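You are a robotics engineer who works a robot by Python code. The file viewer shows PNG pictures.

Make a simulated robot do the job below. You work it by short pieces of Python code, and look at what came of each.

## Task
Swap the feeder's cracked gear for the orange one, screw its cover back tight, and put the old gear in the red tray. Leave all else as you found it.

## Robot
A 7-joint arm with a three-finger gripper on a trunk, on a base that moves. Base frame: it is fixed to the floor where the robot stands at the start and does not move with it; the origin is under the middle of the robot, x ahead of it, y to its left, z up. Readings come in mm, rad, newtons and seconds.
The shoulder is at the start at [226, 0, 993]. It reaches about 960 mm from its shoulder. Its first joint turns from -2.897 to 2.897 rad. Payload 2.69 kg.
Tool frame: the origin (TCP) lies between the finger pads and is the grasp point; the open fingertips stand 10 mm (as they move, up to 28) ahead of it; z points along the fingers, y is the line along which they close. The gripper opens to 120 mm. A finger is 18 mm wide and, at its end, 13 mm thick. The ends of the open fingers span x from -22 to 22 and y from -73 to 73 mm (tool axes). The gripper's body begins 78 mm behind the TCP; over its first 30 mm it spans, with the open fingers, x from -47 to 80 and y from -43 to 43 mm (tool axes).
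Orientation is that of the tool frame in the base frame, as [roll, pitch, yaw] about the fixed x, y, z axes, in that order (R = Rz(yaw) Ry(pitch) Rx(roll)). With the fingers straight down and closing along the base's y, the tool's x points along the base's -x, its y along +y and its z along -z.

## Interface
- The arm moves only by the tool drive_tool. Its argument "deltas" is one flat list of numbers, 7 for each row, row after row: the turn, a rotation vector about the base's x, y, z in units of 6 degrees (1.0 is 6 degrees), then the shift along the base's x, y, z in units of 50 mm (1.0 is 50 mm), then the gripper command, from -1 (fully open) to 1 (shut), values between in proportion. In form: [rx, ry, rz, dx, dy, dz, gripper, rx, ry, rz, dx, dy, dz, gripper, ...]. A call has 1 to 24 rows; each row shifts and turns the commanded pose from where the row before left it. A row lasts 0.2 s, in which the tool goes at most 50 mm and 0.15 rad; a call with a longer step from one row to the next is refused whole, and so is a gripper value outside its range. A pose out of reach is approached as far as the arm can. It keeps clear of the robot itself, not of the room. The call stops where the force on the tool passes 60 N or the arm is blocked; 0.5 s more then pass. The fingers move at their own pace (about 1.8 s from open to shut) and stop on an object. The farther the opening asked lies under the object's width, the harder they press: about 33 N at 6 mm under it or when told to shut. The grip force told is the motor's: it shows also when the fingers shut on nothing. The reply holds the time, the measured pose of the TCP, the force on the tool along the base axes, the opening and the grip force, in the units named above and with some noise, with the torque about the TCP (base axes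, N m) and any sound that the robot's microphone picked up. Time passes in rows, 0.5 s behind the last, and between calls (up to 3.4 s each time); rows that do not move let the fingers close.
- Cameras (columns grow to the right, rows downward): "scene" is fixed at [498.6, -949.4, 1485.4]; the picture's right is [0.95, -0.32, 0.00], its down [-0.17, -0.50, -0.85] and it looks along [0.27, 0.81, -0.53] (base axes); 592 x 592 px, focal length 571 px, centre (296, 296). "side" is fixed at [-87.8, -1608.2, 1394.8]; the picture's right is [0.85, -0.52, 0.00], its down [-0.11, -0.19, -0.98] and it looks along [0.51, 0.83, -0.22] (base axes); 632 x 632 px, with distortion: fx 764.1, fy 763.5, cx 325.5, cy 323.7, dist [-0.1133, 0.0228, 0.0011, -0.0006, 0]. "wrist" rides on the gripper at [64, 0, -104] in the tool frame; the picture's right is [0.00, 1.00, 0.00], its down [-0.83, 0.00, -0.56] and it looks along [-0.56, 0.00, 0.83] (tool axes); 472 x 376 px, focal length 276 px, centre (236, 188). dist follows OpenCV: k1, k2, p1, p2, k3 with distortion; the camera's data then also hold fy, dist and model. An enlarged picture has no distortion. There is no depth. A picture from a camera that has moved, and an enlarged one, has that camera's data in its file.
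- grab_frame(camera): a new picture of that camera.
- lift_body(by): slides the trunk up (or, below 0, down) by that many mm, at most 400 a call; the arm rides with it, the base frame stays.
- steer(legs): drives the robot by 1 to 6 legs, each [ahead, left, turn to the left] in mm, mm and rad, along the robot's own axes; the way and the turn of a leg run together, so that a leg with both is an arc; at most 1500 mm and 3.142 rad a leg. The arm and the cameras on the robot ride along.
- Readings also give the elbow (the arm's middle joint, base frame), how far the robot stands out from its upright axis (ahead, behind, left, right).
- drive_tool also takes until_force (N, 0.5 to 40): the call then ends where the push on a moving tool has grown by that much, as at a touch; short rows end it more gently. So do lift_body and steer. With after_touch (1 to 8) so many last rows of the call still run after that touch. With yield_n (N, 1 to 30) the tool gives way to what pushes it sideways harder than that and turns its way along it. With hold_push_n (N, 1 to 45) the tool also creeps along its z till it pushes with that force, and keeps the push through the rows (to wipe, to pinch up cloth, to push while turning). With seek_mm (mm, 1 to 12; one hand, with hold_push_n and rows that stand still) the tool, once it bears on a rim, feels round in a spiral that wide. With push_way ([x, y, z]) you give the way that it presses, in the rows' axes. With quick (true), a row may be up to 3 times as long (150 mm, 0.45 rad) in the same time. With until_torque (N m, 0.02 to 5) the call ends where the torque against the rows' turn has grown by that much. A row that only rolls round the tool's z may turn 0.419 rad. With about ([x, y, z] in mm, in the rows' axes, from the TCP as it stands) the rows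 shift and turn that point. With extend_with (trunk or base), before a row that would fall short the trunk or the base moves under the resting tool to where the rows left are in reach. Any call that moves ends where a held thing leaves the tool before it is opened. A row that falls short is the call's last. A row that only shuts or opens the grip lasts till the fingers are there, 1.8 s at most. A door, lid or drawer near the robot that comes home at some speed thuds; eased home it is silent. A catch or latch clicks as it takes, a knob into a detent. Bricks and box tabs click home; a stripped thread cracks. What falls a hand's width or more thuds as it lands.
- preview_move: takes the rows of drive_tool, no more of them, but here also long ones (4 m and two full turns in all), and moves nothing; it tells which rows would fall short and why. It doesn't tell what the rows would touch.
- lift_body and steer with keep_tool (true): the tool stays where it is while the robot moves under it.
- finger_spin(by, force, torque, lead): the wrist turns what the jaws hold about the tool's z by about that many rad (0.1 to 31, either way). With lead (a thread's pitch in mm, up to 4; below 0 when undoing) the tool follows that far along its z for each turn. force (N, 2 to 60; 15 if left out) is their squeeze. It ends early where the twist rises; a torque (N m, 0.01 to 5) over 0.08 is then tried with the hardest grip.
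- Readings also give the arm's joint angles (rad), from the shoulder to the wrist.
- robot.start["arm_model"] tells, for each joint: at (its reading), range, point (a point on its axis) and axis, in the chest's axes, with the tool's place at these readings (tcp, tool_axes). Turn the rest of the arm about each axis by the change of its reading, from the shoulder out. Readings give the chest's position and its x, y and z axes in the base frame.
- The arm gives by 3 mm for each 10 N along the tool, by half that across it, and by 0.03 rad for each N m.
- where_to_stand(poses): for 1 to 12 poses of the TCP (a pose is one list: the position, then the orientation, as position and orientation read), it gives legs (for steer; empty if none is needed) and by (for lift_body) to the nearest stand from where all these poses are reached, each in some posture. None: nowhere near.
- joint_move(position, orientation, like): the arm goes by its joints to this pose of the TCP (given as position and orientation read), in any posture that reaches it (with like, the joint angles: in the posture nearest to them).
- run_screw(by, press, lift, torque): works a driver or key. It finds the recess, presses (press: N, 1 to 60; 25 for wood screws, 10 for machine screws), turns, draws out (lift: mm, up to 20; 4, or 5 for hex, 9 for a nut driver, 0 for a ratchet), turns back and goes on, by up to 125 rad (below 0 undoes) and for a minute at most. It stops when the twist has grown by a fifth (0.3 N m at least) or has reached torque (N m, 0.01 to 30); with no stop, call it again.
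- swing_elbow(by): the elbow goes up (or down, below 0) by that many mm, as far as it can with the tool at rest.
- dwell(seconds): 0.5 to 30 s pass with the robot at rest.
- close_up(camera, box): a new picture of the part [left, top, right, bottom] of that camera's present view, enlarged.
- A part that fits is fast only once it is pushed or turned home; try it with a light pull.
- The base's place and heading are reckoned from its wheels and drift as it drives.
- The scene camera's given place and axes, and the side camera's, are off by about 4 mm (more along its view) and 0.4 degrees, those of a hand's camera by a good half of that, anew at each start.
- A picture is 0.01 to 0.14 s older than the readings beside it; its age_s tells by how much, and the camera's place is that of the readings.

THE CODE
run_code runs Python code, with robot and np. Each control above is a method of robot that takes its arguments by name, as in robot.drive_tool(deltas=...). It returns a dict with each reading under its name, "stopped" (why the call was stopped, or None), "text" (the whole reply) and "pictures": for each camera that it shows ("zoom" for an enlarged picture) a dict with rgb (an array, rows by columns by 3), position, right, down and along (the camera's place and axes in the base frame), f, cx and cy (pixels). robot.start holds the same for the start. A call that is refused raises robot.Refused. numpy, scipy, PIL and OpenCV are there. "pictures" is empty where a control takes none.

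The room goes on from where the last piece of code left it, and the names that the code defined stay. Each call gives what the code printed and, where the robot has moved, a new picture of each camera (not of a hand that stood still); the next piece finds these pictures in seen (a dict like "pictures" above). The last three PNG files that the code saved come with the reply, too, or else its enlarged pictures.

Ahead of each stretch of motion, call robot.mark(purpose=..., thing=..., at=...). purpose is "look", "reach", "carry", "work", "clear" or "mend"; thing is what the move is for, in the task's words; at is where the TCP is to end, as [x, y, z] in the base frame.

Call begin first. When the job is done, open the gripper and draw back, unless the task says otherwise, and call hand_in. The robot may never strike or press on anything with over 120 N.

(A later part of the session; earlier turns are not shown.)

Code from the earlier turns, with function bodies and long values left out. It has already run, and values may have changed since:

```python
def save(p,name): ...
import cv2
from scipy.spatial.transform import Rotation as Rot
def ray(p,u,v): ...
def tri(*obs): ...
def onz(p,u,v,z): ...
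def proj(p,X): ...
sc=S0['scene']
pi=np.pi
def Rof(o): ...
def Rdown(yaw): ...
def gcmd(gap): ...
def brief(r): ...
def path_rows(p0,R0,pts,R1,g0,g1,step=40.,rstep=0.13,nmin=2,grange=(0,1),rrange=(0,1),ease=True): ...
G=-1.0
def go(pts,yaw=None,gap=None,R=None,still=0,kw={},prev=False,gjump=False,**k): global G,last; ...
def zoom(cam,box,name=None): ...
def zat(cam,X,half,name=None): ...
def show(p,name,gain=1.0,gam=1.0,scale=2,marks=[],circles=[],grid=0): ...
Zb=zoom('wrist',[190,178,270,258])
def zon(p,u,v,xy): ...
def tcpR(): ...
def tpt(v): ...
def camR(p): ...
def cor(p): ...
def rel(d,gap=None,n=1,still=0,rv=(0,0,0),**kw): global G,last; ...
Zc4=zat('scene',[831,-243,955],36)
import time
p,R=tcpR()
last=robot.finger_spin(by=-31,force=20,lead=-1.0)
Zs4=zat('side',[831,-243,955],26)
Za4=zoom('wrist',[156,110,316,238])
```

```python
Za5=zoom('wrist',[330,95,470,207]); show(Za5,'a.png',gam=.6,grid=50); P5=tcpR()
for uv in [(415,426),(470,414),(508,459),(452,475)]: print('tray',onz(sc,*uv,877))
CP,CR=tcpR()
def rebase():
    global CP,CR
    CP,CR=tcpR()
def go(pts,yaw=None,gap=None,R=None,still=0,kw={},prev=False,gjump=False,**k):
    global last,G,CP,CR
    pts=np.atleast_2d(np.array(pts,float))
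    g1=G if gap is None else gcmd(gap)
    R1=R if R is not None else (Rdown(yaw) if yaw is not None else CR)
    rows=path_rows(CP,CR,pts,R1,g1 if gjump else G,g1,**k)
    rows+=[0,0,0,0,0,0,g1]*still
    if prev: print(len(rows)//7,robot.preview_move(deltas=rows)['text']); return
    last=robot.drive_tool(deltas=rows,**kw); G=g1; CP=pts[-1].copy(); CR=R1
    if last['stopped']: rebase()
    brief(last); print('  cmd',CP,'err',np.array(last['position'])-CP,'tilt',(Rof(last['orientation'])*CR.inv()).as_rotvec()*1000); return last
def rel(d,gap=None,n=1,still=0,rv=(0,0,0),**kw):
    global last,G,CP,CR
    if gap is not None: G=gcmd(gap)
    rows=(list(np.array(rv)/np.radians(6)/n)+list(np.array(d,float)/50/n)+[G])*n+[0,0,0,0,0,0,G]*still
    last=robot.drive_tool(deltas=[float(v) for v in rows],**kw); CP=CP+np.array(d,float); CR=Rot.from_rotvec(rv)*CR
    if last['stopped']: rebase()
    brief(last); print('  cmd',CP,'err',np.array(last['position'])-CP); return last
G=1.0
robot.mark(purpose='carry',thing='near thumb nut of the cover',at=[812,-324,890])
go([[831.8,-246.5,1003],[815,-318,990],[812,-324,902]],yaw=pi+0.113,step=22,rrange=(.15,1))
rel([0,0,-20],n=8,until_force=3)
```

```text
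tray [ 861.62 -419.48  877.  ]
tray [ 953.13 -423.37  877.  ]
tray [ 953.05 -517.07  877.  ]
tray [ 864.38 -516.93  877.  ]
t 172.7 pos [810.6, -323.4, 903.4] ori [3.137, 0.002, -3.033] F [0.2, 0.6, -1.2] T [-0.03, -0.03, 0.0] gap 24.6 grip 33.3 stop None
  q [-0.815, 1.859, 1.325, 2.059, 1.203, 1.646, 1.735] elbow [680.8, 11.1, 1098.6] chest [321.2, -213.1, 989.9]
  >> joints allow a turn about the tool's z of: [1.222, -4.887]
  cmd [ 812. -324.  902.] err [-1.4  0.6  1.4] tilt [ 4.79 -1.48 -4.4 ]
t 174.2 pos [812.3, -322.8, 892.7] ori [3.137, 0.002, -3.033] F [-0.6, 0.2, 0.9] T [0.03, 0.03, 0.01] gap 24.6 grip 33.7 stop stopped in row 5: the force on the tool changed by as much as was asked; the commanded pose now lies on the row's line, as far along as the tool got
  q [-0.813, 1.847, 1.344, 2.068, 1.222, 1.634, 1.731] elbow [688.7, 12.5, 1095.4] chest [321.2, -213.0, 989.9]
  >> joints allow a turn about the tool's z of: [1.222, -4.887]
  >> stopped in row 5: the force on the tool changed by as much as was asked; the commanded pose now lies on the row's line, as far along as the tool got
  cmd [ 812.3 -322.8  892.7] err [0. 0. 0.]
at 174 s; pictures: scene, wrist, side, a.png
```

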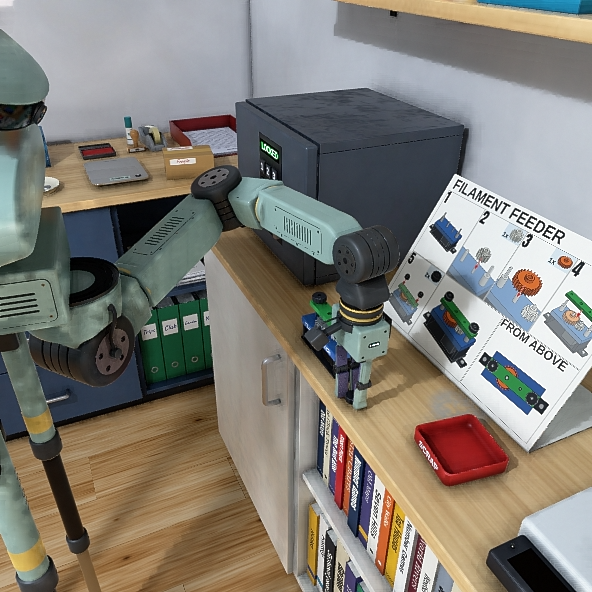

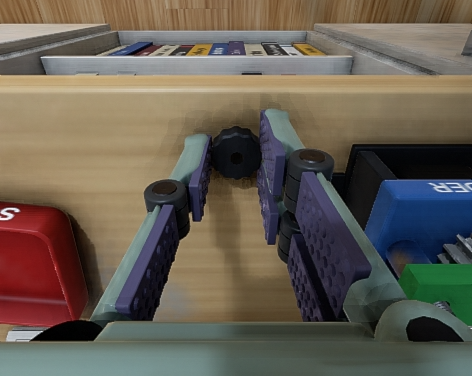

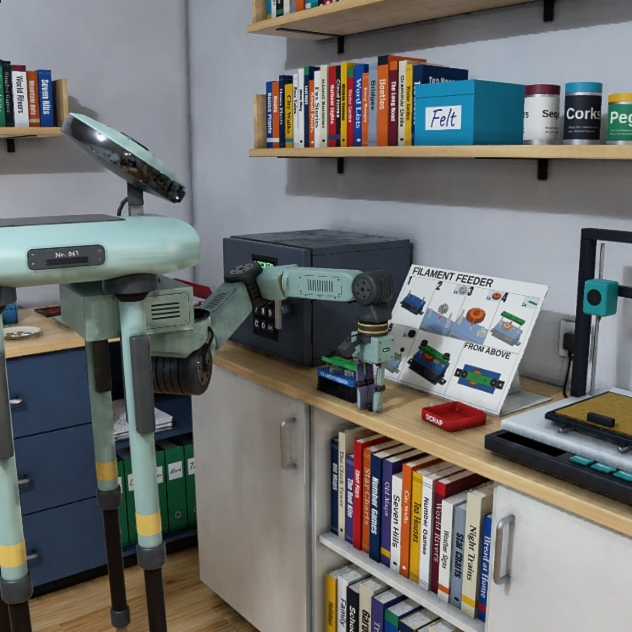

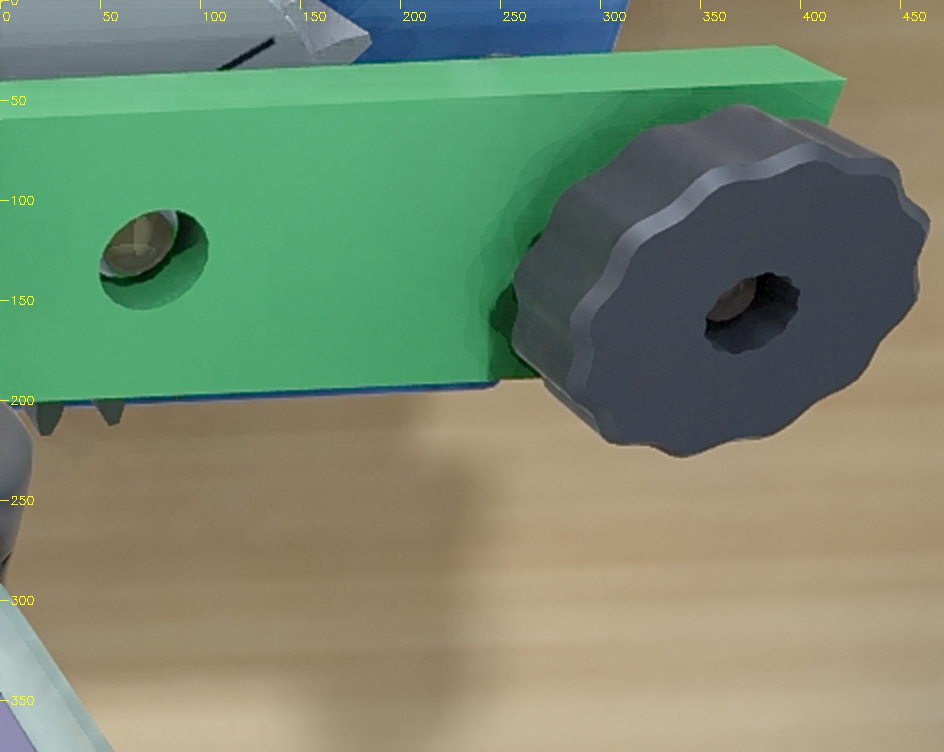

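```python
CP=np.array([812,-324,892.7]); CR=Rdown(pi+0.113)
N1=CP.copy()
def rel(d,gap=None,n=1,still=0,rv=(0,0,0),**kw):
    global last,G,CP,CR
    if gap is not None: G=gcmd(gap)
    d=np.array(d,float)
    rows=(list(np.array(rv)/np.radians(6)/n)+list(d/50/n)+[G])*n+[0,0,0,0,0,0,G]*still
    last=robot.drive_tool(deltas=[float(v) for v in rows],**kw)
    if last['stopped'] and "row's line" in last['stopped'] and d@d>0:
        f=(np.array(last['position'])-CP)@d/(d@d); CP=CP+f*d; CR=Rot.from_rotvec(np.array(rv)*f)*CR
    elif last['stopped']: rebase()
    else: CP=CP+d; CR=Rot.from_rotvec(rv)*CR
    brief(last); print('  cmd',CP,'err',np.array(last['position'])-CP); return last
show(zat('side',[812,-323,870],20),'b.png',gam=.6,scale=1,grid=50)
for z in (950,952.8,955): print(z,'far nut',onz(cor(Za5),376,156.5,z),onz(cor(Zb),237.5,301.5,z),'hole',onz(cor(Za5),77,129.5,z-15.3),onz(cor(Zb),236,72.7,z-15.3))
```

```text
950 far nut [ 819.66 -134.61  950.  ] [ 819.07 -135.97  950.  ] hole [ 824.29 -177.13  934.7 ] [ 823.84 -177.78  934.7 ]
952.8 far nut [ 818.51 -137.01  952.8 ] [ 819.3  -138.73  952.8 ] hole [ 823.18 -178.51  937.5 ] [ 823.98 -179.72  937.5 ]
955 far nut [ 817.61 -138.9   955.  ] [ 819.48 -140.9   955.  ] hole [ 822.3  -179.59  939.7 ] [ 824.1  -181.24  939.7 ]
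at 174 s; pictures: b.png
```

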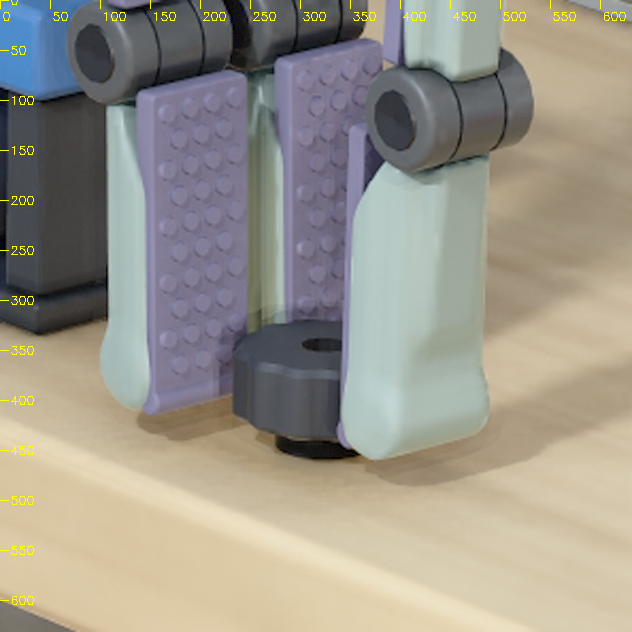

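```python
CAMOFF=np.array([3.0,0.1,-2.8])
YF=-pi/2+0.115
robot.mark(purpose='clear',thing='near thumb nut of the cover',at=[812,-324,892.7])
rel([0,0,0],gap=38)
robot.mark(purpose='reach',thing='far thumb nut of the cover',at=[819.4,-137.4,971])
go([[812,-324,1002],[819.4,-137.4,1002],[819.4,-137.4,984]],yaw=YF,step=30,rstep=.14,rrange=(.15,.92))
Za6=zoom('wrist',[156,100,316,228]); show(Za6,'a.png',gam=.6,grid=50)
```

```text
t 175.0 pos [812.3, -322.8, 892.7] ori [3.137, 0.0, -3.031] F [-0.1, -0.5, -0.6] T [0.01, 0.01, -0.01] gap 38.1 grip 0.1 stop None
  q [-0.813, 1.847, 1.344, 2.068, 1.222, 1.634, 1.731] elbow [688.7, 12.5, 1095.4] chest [321.2, -213.1, 989.9]
  >> mean force: [0.22, 0.22, 0.09]
  >> joints allow a turn about the tool's z of: [1.222, -4.887]
  cmd [ 812.  -324.   892.7] err [0.3 1.2 0. ]
t 178.6 pos [819.4, -138.3, 983.7] ori [3.136, 0.0, -1.461] F [0.9, 0.3, -0.5] T [-0.01, -0.04, -0.01] gap 38.1 grip 0.1 stop None
  q [-1.274, 1.963, 1.201, 1.941, 1.061, 1.749, 0.67] elbow [548.3, 91.1, 1139.3] chest [322.1, -213.1, 990.1]
  >> joints allow a turn about the tool's z of: [2.443, -0.349]
  cmd [ 819.4 -137.4  984. ] err [ 0.  -0.9 -0.3] tilt [-0.63  5.56 -5.2 ]
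at 179 s; pictures: scene, wrist, side, a.png
```

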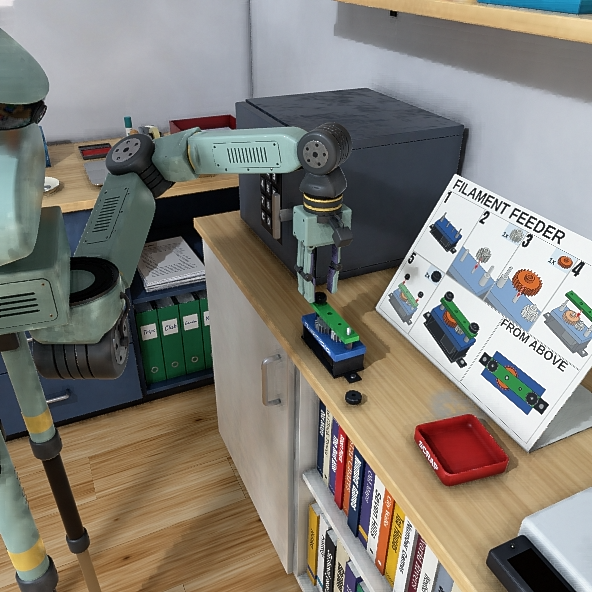

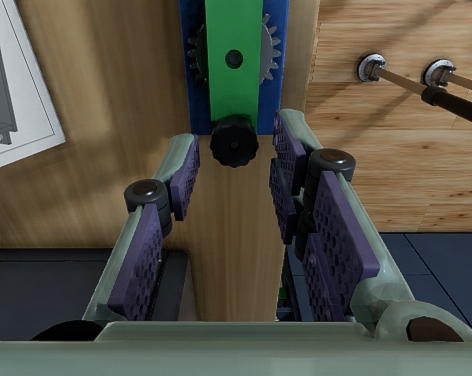

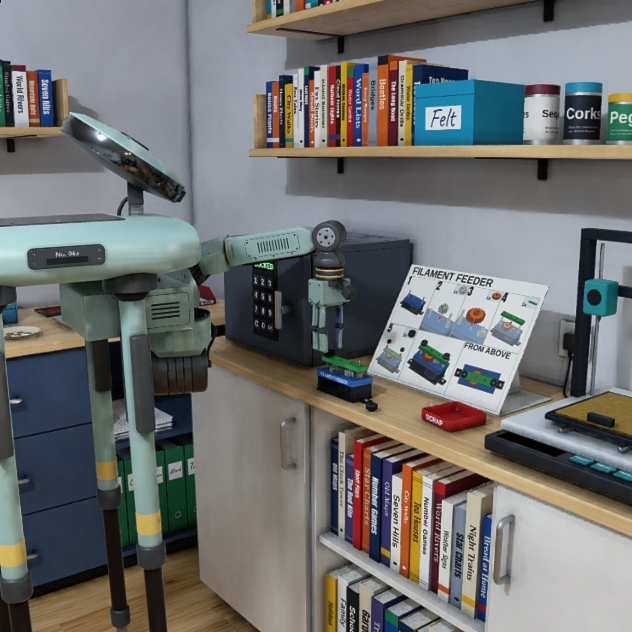

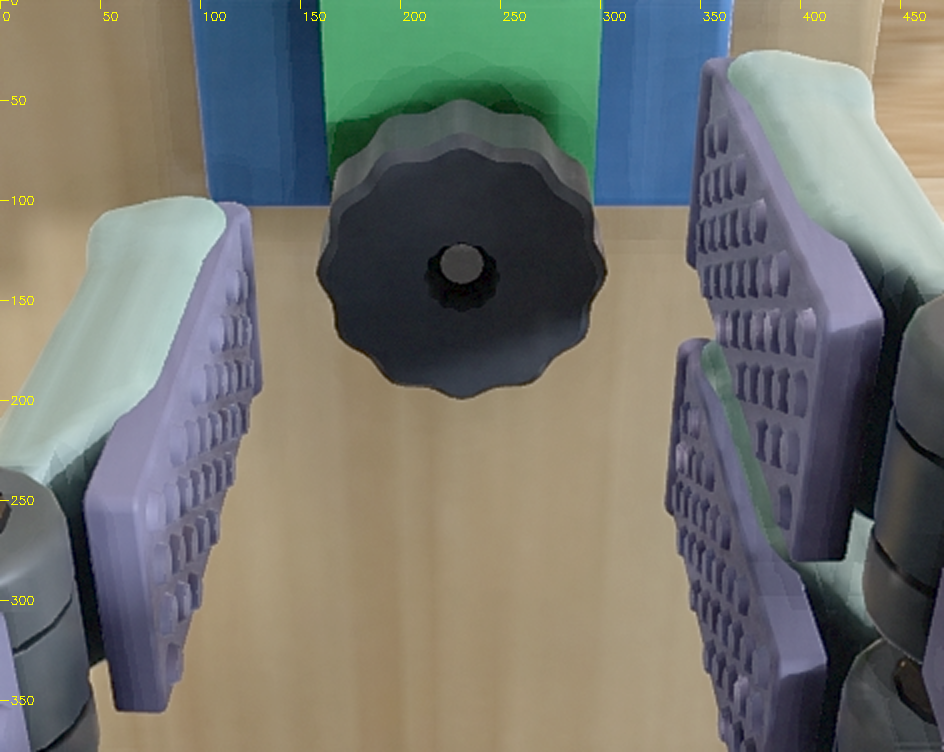

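```python
CAMT=np.array([64,0,-104.3])+CAMOFF
ca,sa=np.cos(np.arctan2(.556,.831)),np.sin(np.arctan2(.556,.831))
AX=dict(right=np.array([0,1.,0]),down=np.array([-ca,0,-sa]),along=np.array([-sa,0,ca]))
def toolcam(Z): return dict(Z,position=CAMT,**AX)
def wt(Z,u,v,zt): return onz(toolcam(Z),u,v,zt)
print('held nut',wt(Za4,237.5,142,18.9),np.linalg.norm(wt(Za4,237.5,66,19.9)-wt(Za4,239,204.5,19.9)))
p,R=tcpR(); t=wt(Za6,231,138.5,p[2]-952.8); print('far nut tool',t,'base',p+R.apply(t),onz(cor(Za6),231,138.5,952.8),'dia',np.linalg.norm(wt(Za6,158,136,t[2]+1)-wt(Za6,303.5,136,t[2]+1)))
```

```text
held nut [ 0.96  0.36 18.9 ] 27.108005592115738
far nut tool [ 1.55 -0.83 30.9 ] base [ 820.22 -139.77  952.8 ] [ 819.22 -139.62  952.8 ] dia 27.232437747075693
at 179 s; pictures: none, as the robot has not moved
```

```python
go([[820.5,-138.8,971]],gap=33,nmin=3)
Za7=zoom('wrist',[156,110,316,238]); show(Za7,'a.png',gam=.6,grid=50)
def darkcentre(Z,guess,rad=32):
    g=Z['rgb'].astype(float).mean(2); u,v=guess
    yy,xx=np.mgrid[:g.shape[0],:g.shape[1]]; m=(xx-u)**2+(yy-v)**2<rad**2
    ring=((xx-u)**2+(yy-v)**2<(rad+12)**2)&~m
    thr=(np.median(g[ring])+np.percentile(g[m],8))/2
    d=(m&(g<thr)).astype(np.uint8); pts=cv2.convexHull(cv2.findNonZero(d)); M=cv2.moments(pts)
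    return M['m10']/M['m00']+.5,M['m01']/M['m00']+.5
p,R=tcpR(); uv=darkcentre(Za7,(236,143)); t=wt(Za7,*uv,p[2]-952.8); print(uv,t)
if np.hypot(t[0]-.5,t[1]-.2)<2.0:
    robot.mark(purpose='work',thing='far thumb nut of the cover',at=[820.3,-139,977])
    last=robot.finger_spin(by=-31,force=25,torque=1.0,lead=-1.0); brief(last)
    Zs4=zat('side',[820,-136,955],26); show(Zs4,'b.png',gam=.6,scale=1,grid=50)
    Za8=zoom('wrist',[156,110,316,238]); show(Za8,'c.png',gam=.6,grid=50)
```

```text
t 179.6 pos [819.5, -138.2, 969.5] ori [-3.138, -0.004, -1.46] F [-0.6, -0.5, 0.5] T [0.0, 0.0, 0.01] gap 32.7 grip 0.1 stop None
  q [-1.278, 1.946, 1.216, 1.965, 1.084, 1.723, 0.66] elbow [548.7, 90.8, 1135.6] chest [322.1, -213.1, 990.1]
  >> joints allow a turn about the tool's z of: [2.443, -0.524]
  cmd [ 820.5 -138.8  971. ] err [-1.   0.6 -1.5] tilt [-3.57 -4.02 -4.2 ]
(237.05986299237114, 148.52600031138095) [ 0.85  0.28 16.7 ]
t 247.8 pos [820.0, -139.1, 973.2] ori [-3.136, 0.0, -1.278] F [-0.1, 0.6, 0.6] T [0.0, 0.0, 0.03] gap 37.9 grip 0.1 stop None
  q [-1.264, 1.913, 1.192, 1.963, 1.107, 1.761, 0.461] elbow [557.3, 96.0, 1124.2] chest [322.0, -213.1, 990.1]
  >> mean force: [0.13, -0.2, -0.03]
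  >> fingers rolled: -9.599
  >> strokes: 7
at 248 s; pictures: scene, wrist, side, a.png, b.png, c.png
```

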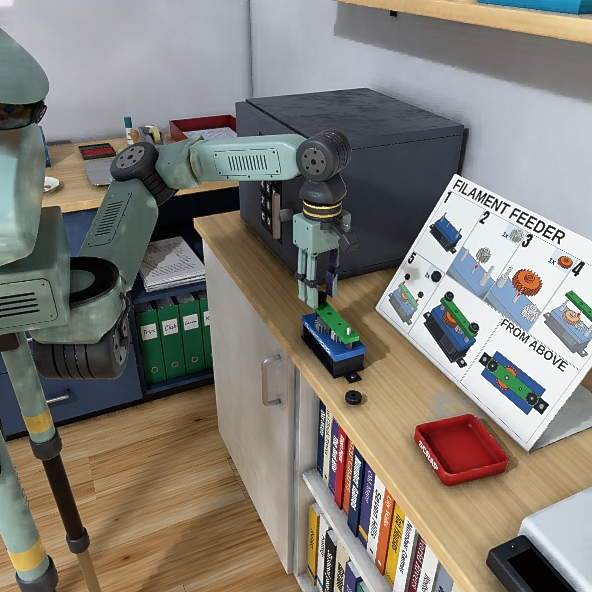

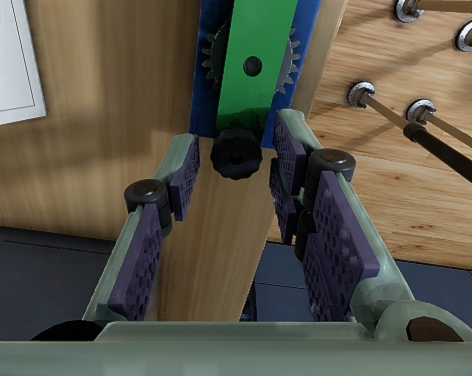

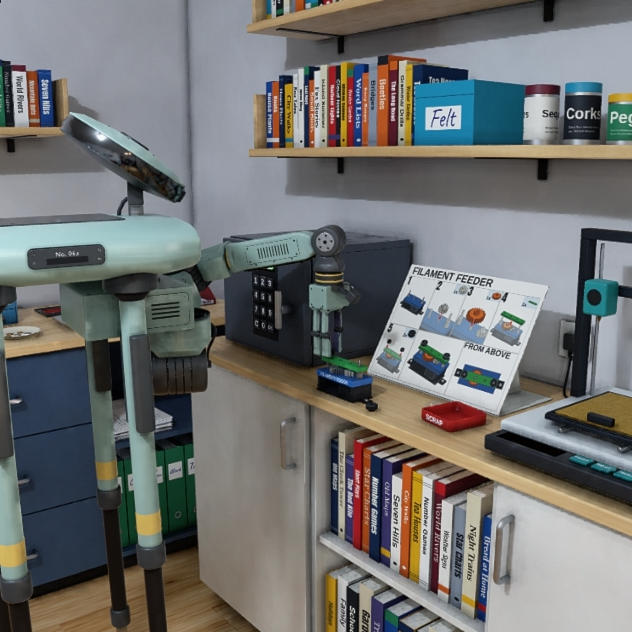

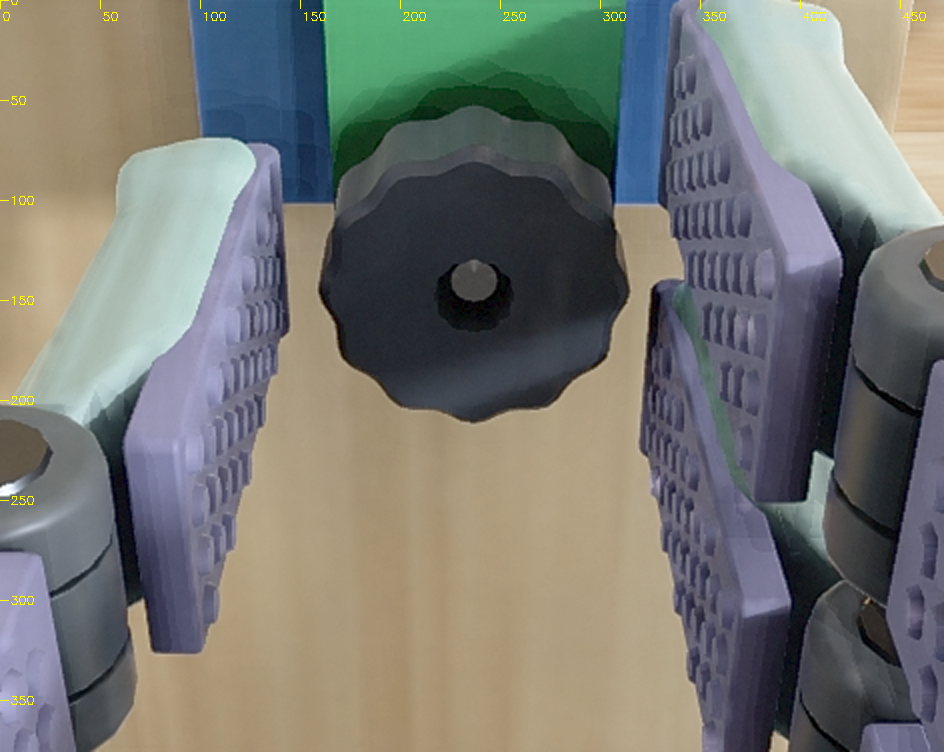

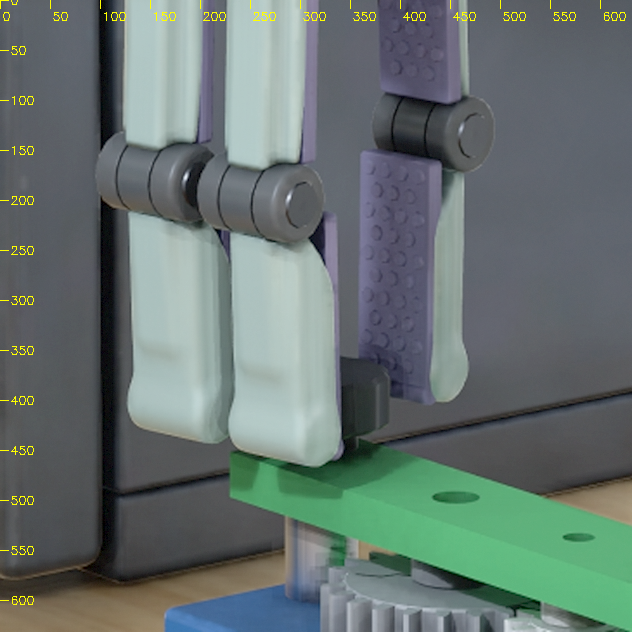

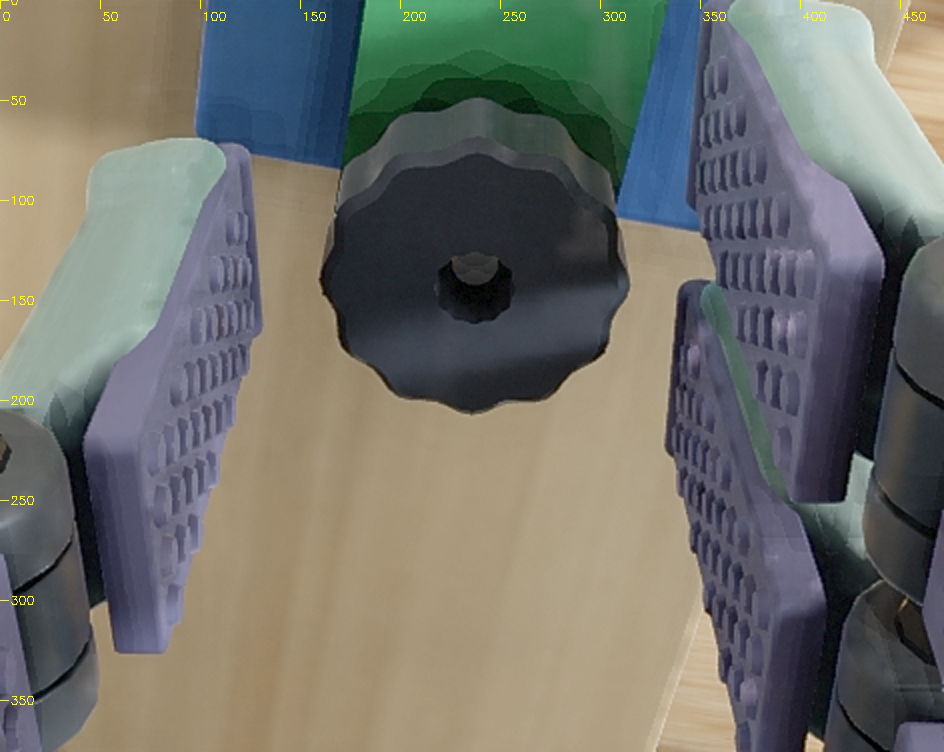

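```python
tot=9.6
for i in range(3):
    last=robot.finger_spin(by=-31,force=20,lead=-1.0); brief(last); tot-=last['fingers rolled']
    Za8=zoom('wrist',[156,110,316,238]); uv=darkcentre(Za8,(236,143)); print('total',tot,uv)
    if last['stopped'] or np.hypot(uv[0]-237,uv[1]-143)>12 or tot>40: break
Zs4=zat('side',[820,-136,955],26); show(Zs4,'b.png',gam=.6,scale=1,grid=50)
show(Za8,'c.png',gam=.6,grid=50)
```

```text
t 316.2 pos [819.7, -137.5, 974.3] ori [-3.128, 0.008, -0.927] F [-0.2, -0.3, 0.0] T [0.0, 0.0, 0.03] gap 37.9 grip 0.1 stop None
  q [-1.26, 1.922, 1.192, 1.963, 1.11, 1.768, 0.106] elbow [555.8, 95.0, 1123.8] chest [322.0, -213.1, 989.6]
  >> mean force: [0.02, -0.04, -0.04]
  >> fingers rolled: -9.774
  >> strokes: 7
total 19.374 (237.4149468417761, 142.5222013758599)
t 363.9 pos [819.6, -138.2, 979.2] ori [-3.121, 0.004, -0.569] F [0.6, -0.2, -0.1] T [0.0, -0.03, -0.05] gap 25.3 grip 33.1 stop it has come off its thread and is still held
  q [-1.272, 1.965, 1.201, 1.957, 1.08, 1.745, -0.234] elbow [551.1, 89.2, 1139.9] chest [321.5, -212.8, 989.3]
  >> fingers rolled: -6.632
  >> strokes: 5
  >> stopped: it has come off its thread and is still held
total 26.006 (237.2032027363184, 145.79741915422883)
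at 364 s; pictures: scene, wrist, side, b.png, c.png
```

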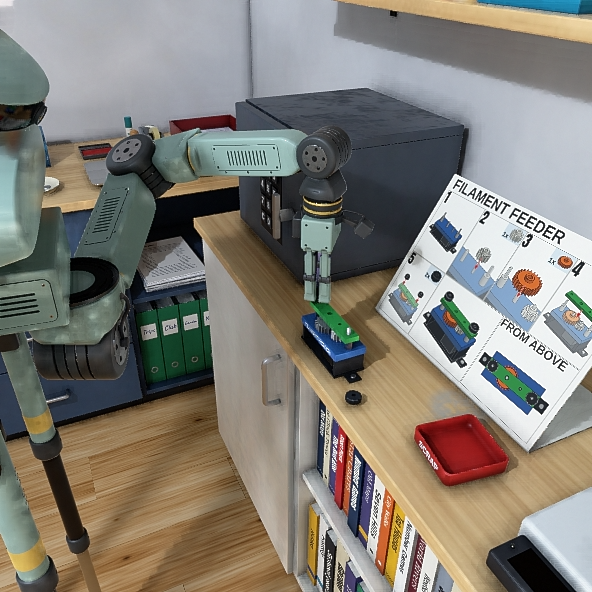

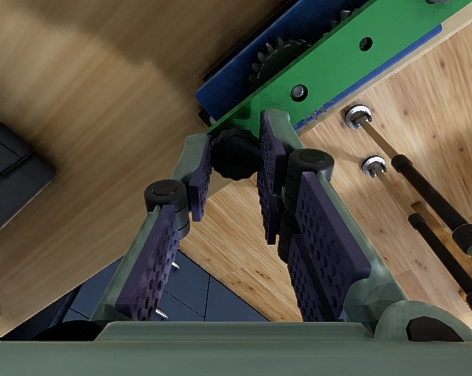

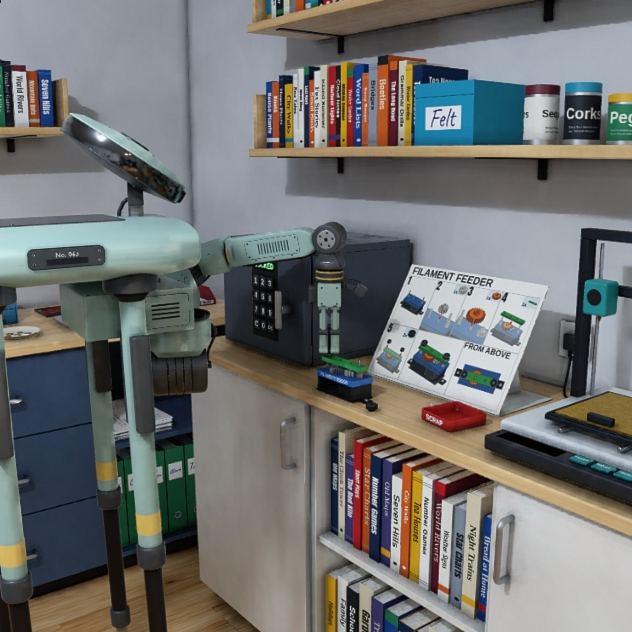

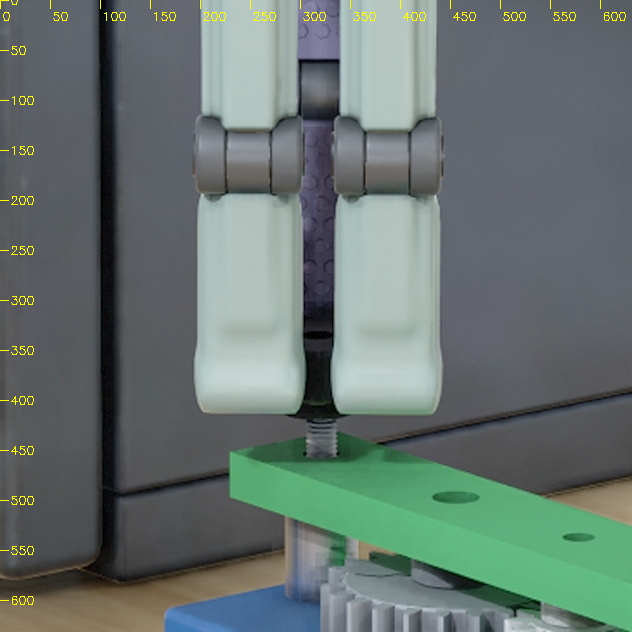

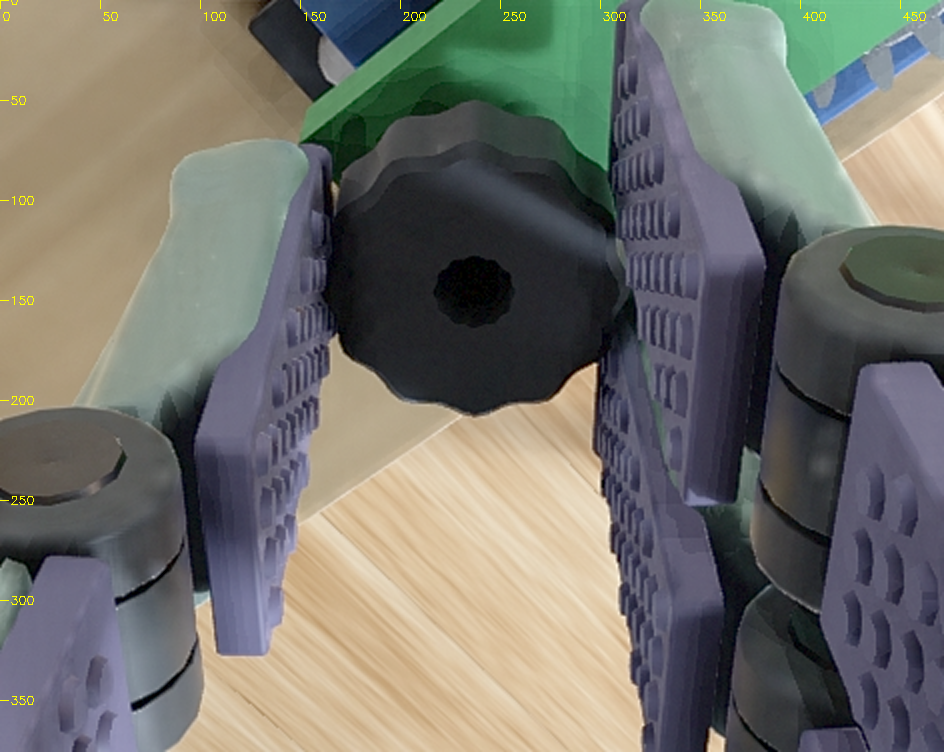

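```python
rebase(); G=1.0
robot.mark(purpose='carry',thing='far thumb nut of the cover',at=[882,-322,891])
go([[819.6,-138.2,1006],[880,-300,1000],[882,-322,960],[882,-322,899]],yaw=YF,step=28,rrange=(.12,.8))
rel([0,0,-15],n=6,until_force=3,still=0)
N2=CP.copy()
show(zat('side',[882,-322,870],20),'b.png',gam=.6,scale=1,grid=50)
```

```text
t 366.8 pos [881.8, -322.8, 900.5] ori [-3.138, 0.0, -1.45] F [-0.1, 0.9, 0.1] T [-0.02, 0.0, 0.01] gap 25.3 grip 32.7 stop None
  q [-0.73, 1.843, 1.393, 1.833, 1.265, 1.665, 0.304] elbow [704.8, -9.5, 1092.0] chest [321.5, -212.8, 989.3]
  >> joints allow a turn about the tool's z of: [2.618, -3.316]
  cmd [ 882. -322.  899.] err [-0.2 -0.8  1.5] tilt [ 0.42 -3.57  5.8 ]
t 368.2 pos [883.1, -322.0, 893.1] ori [-3.138, 0.001, -1.45] F [0.6, 0.6, 0.9] T [0.03, 0.01, -0.02] gap 25.3 grip 33.4 stop stopped in row 5: the force on the tool changed by as much as was asked; the commanded pose now lies on the row's line, as far along as the tool got
  q [-0.73, 1.834, 1.405, 1.841, 1.276, 1.655, 0.3] elbow [704.2, -7.6, 1087.8] chest [321.5, -212.8, 989.3]
  >> joints allow a turn about the tool's z of: [2.618, -3.316]
  >> stopped in row 5: the force on the tool changed by as much as was asked; the commanded pose now lies on the row's line, as far along as the tool got
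  cmd [ 882.  -322.   893.1] err [1.1 0.  0. ]
at 368 s; pictures: scene, wrist, side, b.png
```

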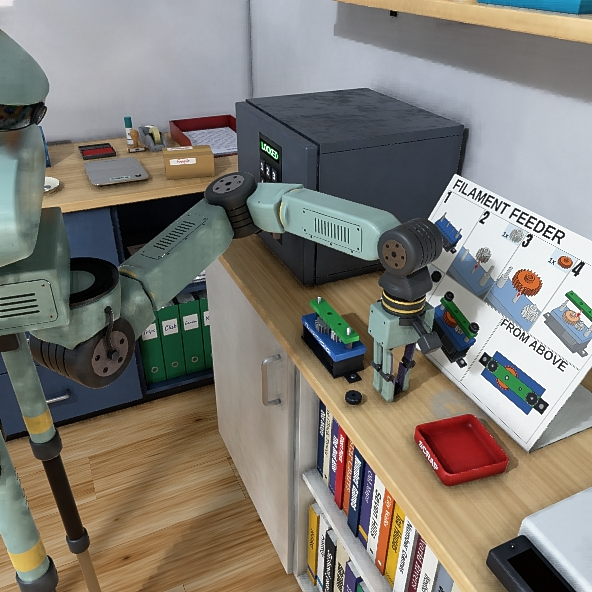

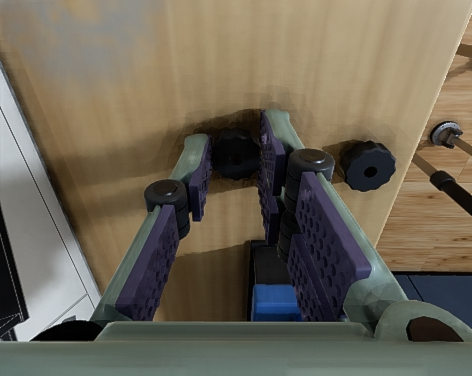

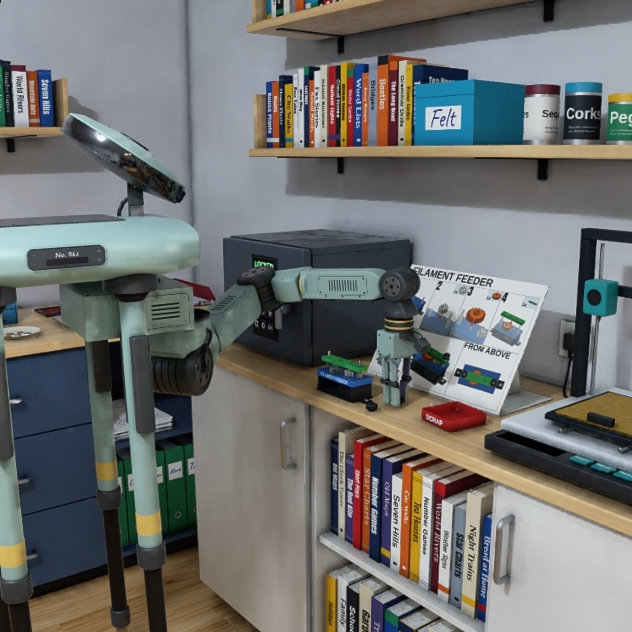

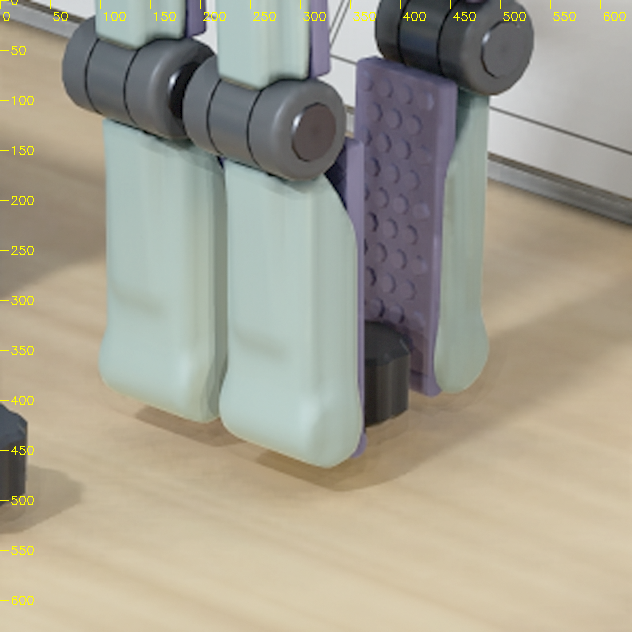

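```python
robot.mark(purpose='clear',thing='far thumb nut of the cover',at=[882,-322,893])
rel([0,0,0],gap=38)
robot.mark(purpose='reach',thing='cover',at=[826.2,-192.5,959])
go([[882,-322,940],[875,-305,998],[826.2,-192.5,995],[826.2,-192.5,959]],yaw=YF,step=28)
Zk=zoom('wrist',[116,10,356,300]); show(Zk,'a.png',gam=.7,grid=50)
show(zat('side',[826,-192,940],30),'b.png',gam=.6,scale=1,grid=50)
```

```text
t 369.1 pos [883.1, -321.9, 893.0] ori [-3.138, 0.001, -1.45] F [-0.9, -0.2, -0.9] T [0.0, 0.01, -0.01] gap 38.2 grip 0.1 stop None
  q [-0.73, 1.834, 1.405, 1.841, 1.276, 1.655, 0.3] elbow [704.2, -7.6, 1087.8] chest [321.5, -212.8, 989.3]
  >> mean force: [-0.43, -0.02, 0.26]
  >> joints allow a turn about the tool's z of: [2.618, -3.316]
  cmd [ 882.  -322.   893.1] err [ 1.1  0.1 -0.1]
t 371.6 pos [823.3, -192.5, 957.1] ori [-3.138, 0.001, -1.45] F [0.4, 0.1, -0.7] T [0.0, 0.0, 0.0] gap 38.2 grip 0.1 stop None
  q [-1.127, 1.885, 1.204, 1.99, 1.133, 1.758, 0.485] elbow [598.8, 77.7, 1113.3] chest [321.6, -212.7, 988.8]
  >> joints allow a turn about the tool's z of: [2.618, -1.396]
  cmd [ 826.2 -192.5  959. ] err [-2.9  0.  -1.9] tilt [ 1.42 -3.45  5.79]
at 372 s; pictures: scene, wrist, side, a.png, b.png
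```

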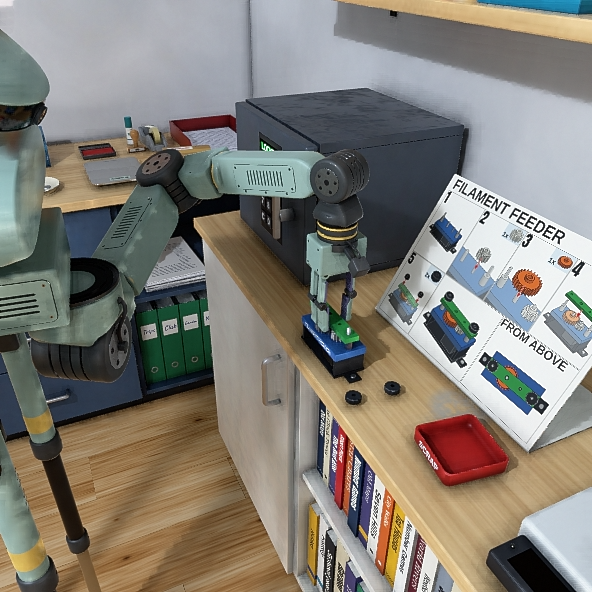

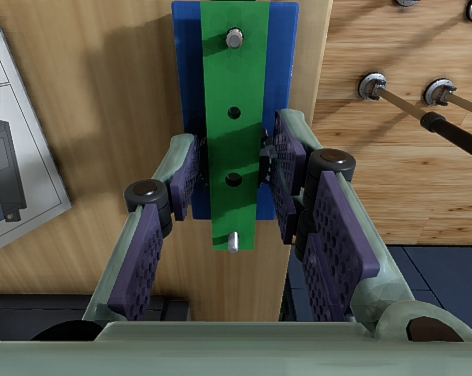

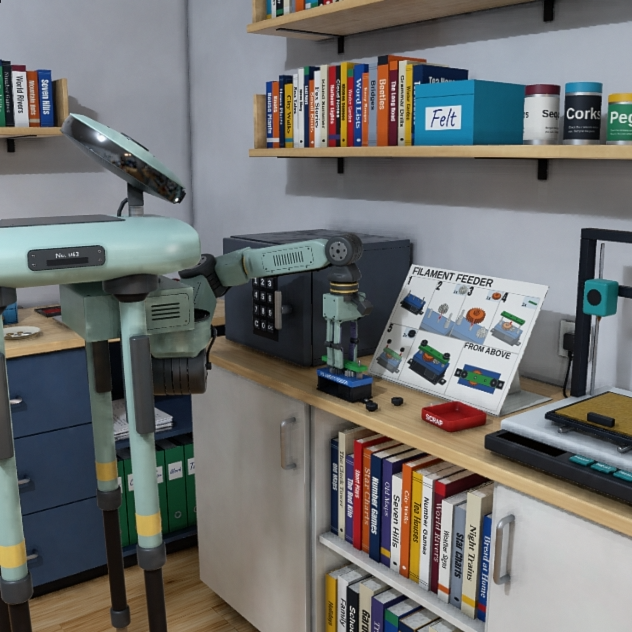

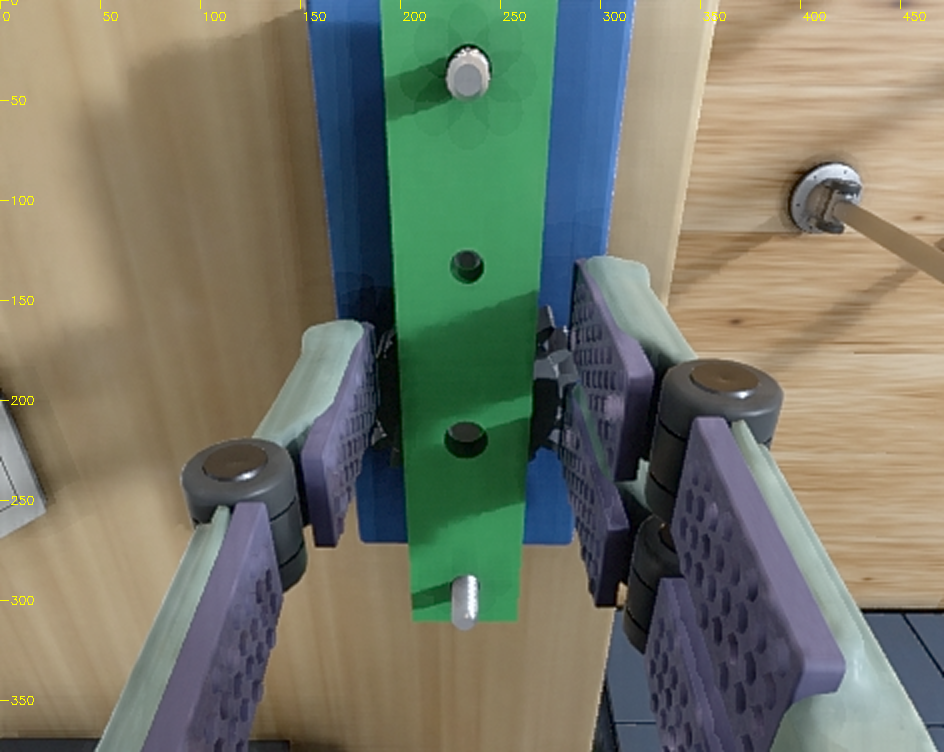

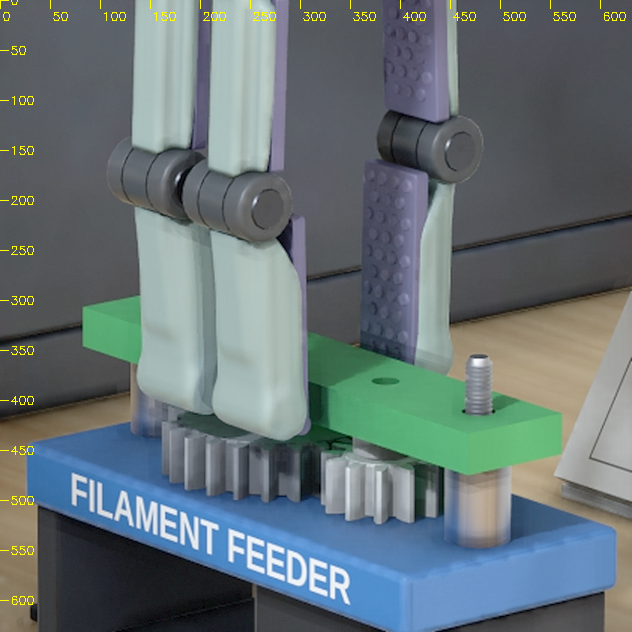

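```python
p,R=tcpR()
for uv in [(234,34),(233.5,133),(233,219.5),(232.5,295)]: print(wt(Zk,*uv,p[2]-937.5))
rel([1.0,0.1,1.6],gap=30,n=2,rv=[0,0,-0.005])
rel([0,0,0],gap=18)
Zk2=zoom('wrist',[116,10,356,300]); show(Zk2,'a.png',gam=.7,grid=50); PK=tcpR(); CPK=(CP.copy(),CR)
show(zat('side',[826,-192,940],30),'b.png',gam=.6,scale=1,grid=50)
```

```text
[55.91 -0.52 19.6 ]
[24.57 -0.8  19.6 ]
[-12.1   -1.15  19.6 ]
[-55.12  -1.59  19.6 ]
t 372.3 pos [827.4, -191.2, 960.3] ori [-3.138, 0.002, -1.459] F [0.5, 0.2, -0.6] T [0.02, 0.0, -0.01] gap 30.0 grip 0.0 stop None
  q [-1.122, 1.885, 1.203, 1.979, 1.133, 1.763, 0.497] elbow [599.5, 76.3, 1114.2] chest [321.5, -212.7, 988.8]
  >> joints allow a turn about the tool's z of: [2.618, -1.396]
  cmd [ 827.2 -192.4  960.6] err [ 0.2  1.2 -0.3]
t 373.4 pos [825.8, -191.0, 960.3] ori [3.141, 0.002, -1.461] F [-2.2, 0.7, 0.4] T [-0.03, 0.11, 0.05] gap 25.9 grip 32.5 stop None
  q [-1.121, 1.885, 1.204, 1.976, 1.129, 1.766, 0.497] elbow [599.5, 76.3, 1114.2] chest [321.4, -212.7, 988.8]
  >> mean force: [-2.01, -0.18, -0.06]
  >> joints allow a turn about the tool's z of: [2.618, -1.396]
  cmd [ 827.2 -192.4  960.6] err [-1.4  1.4 -0.3]
at 373 s; pictures: scene, wrist, side, a.png, b.png
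```

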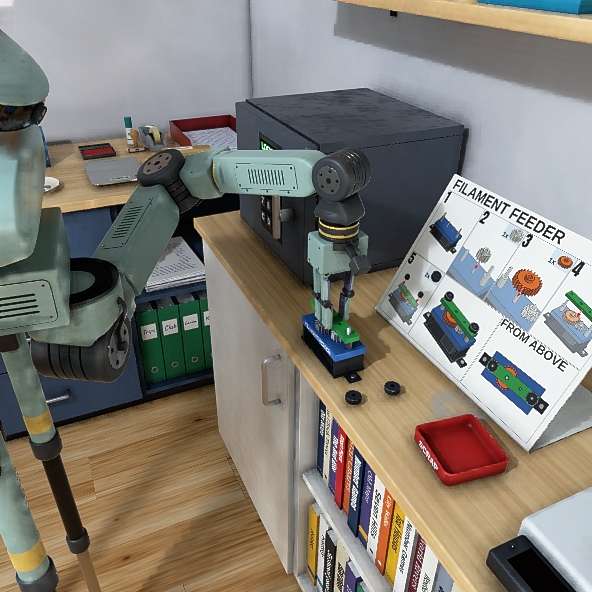

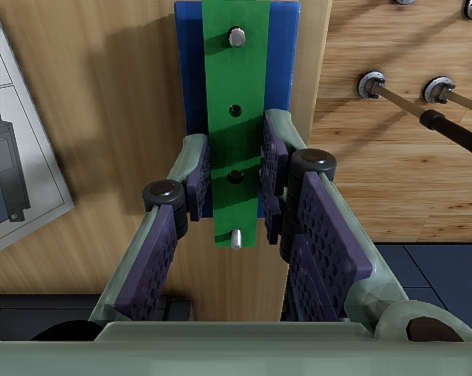

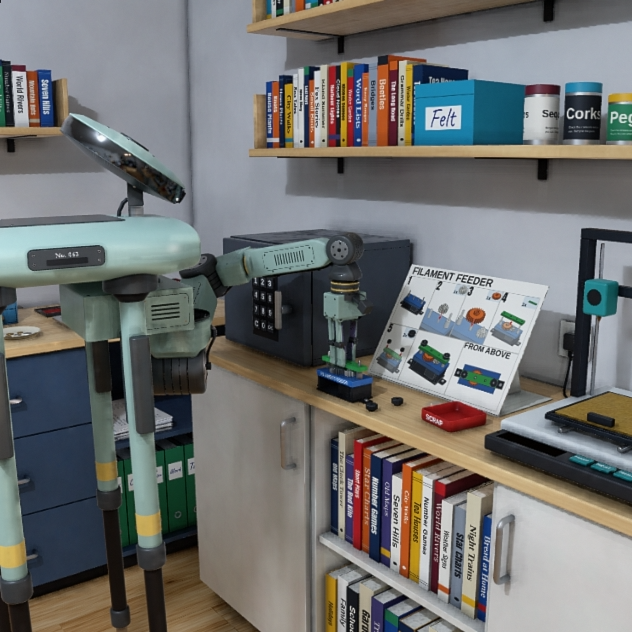

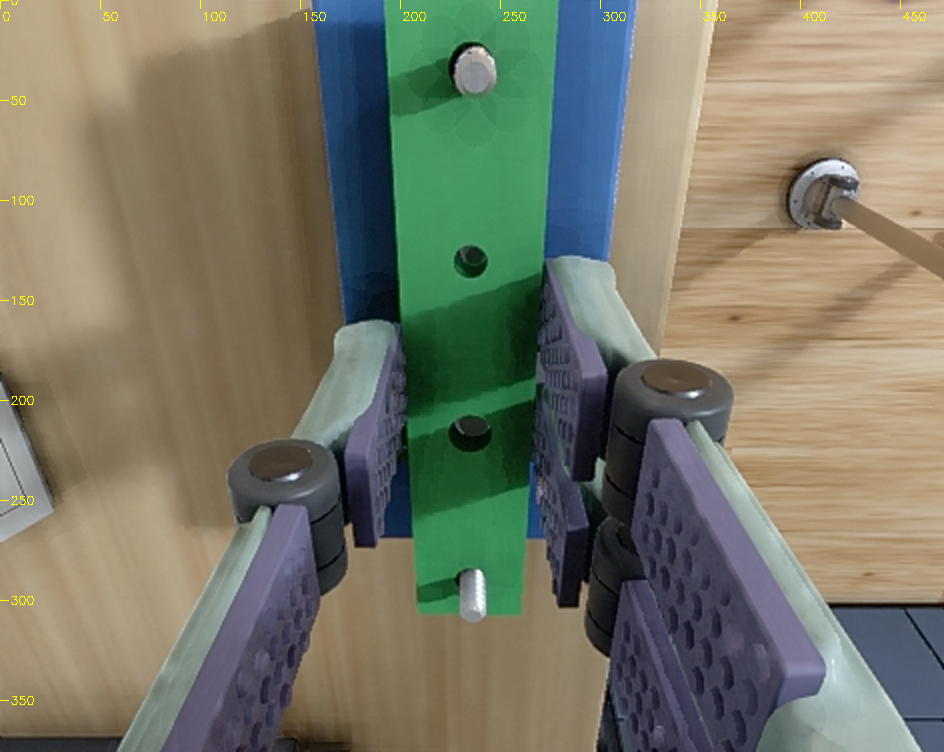

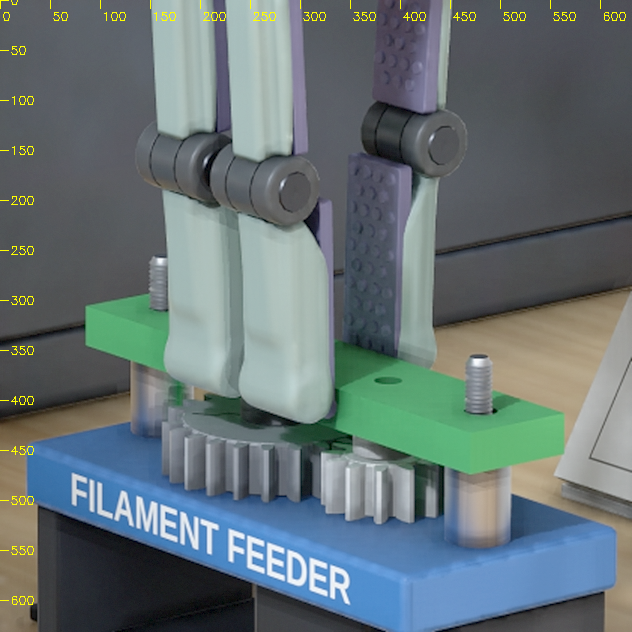

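```python
robot.mark(purpose='carry',thing='cover',at=[913,-183,891])
go([[826.2,-192.2,964],[826.0,-192.0,992]],nmin=7,kw=dict(until_force=12))
Zk3=zoom('wrist',[116,10,356,300]); show(Zk3,'a.png',gam=.7,grid=50); PK3=tcpR()
show(zat('side',[826,-192,940],30),'b.png',gam=.6,scale=1,grid=50)
```

```text
t 375.3 pos [825.0, -193.7, 990.5] ori [-3.141, 0.0, -1.46] F [0.2, -0.5, -1.2] T [-0.01, 0.03, 0.02] gap 25.9 grip 32.5 stop None
  q [-1.114, 1.923, 1.155, 1.929, 1.086, 1.808, 0.508] elbow [598.8, 71.1, 1126.2] chest [321.5, -212.7, 988.8]
  >> joints allow a turn about the tool's z of: [2.443, -1.047]
  cmd [ 826. -192.  992.] err [-1.  -1.7 -1.5] tilt [ 0.07 -0.59  0.8 ]
at 375 s; pictures: scene, wrist, side, a.png, b.png
```

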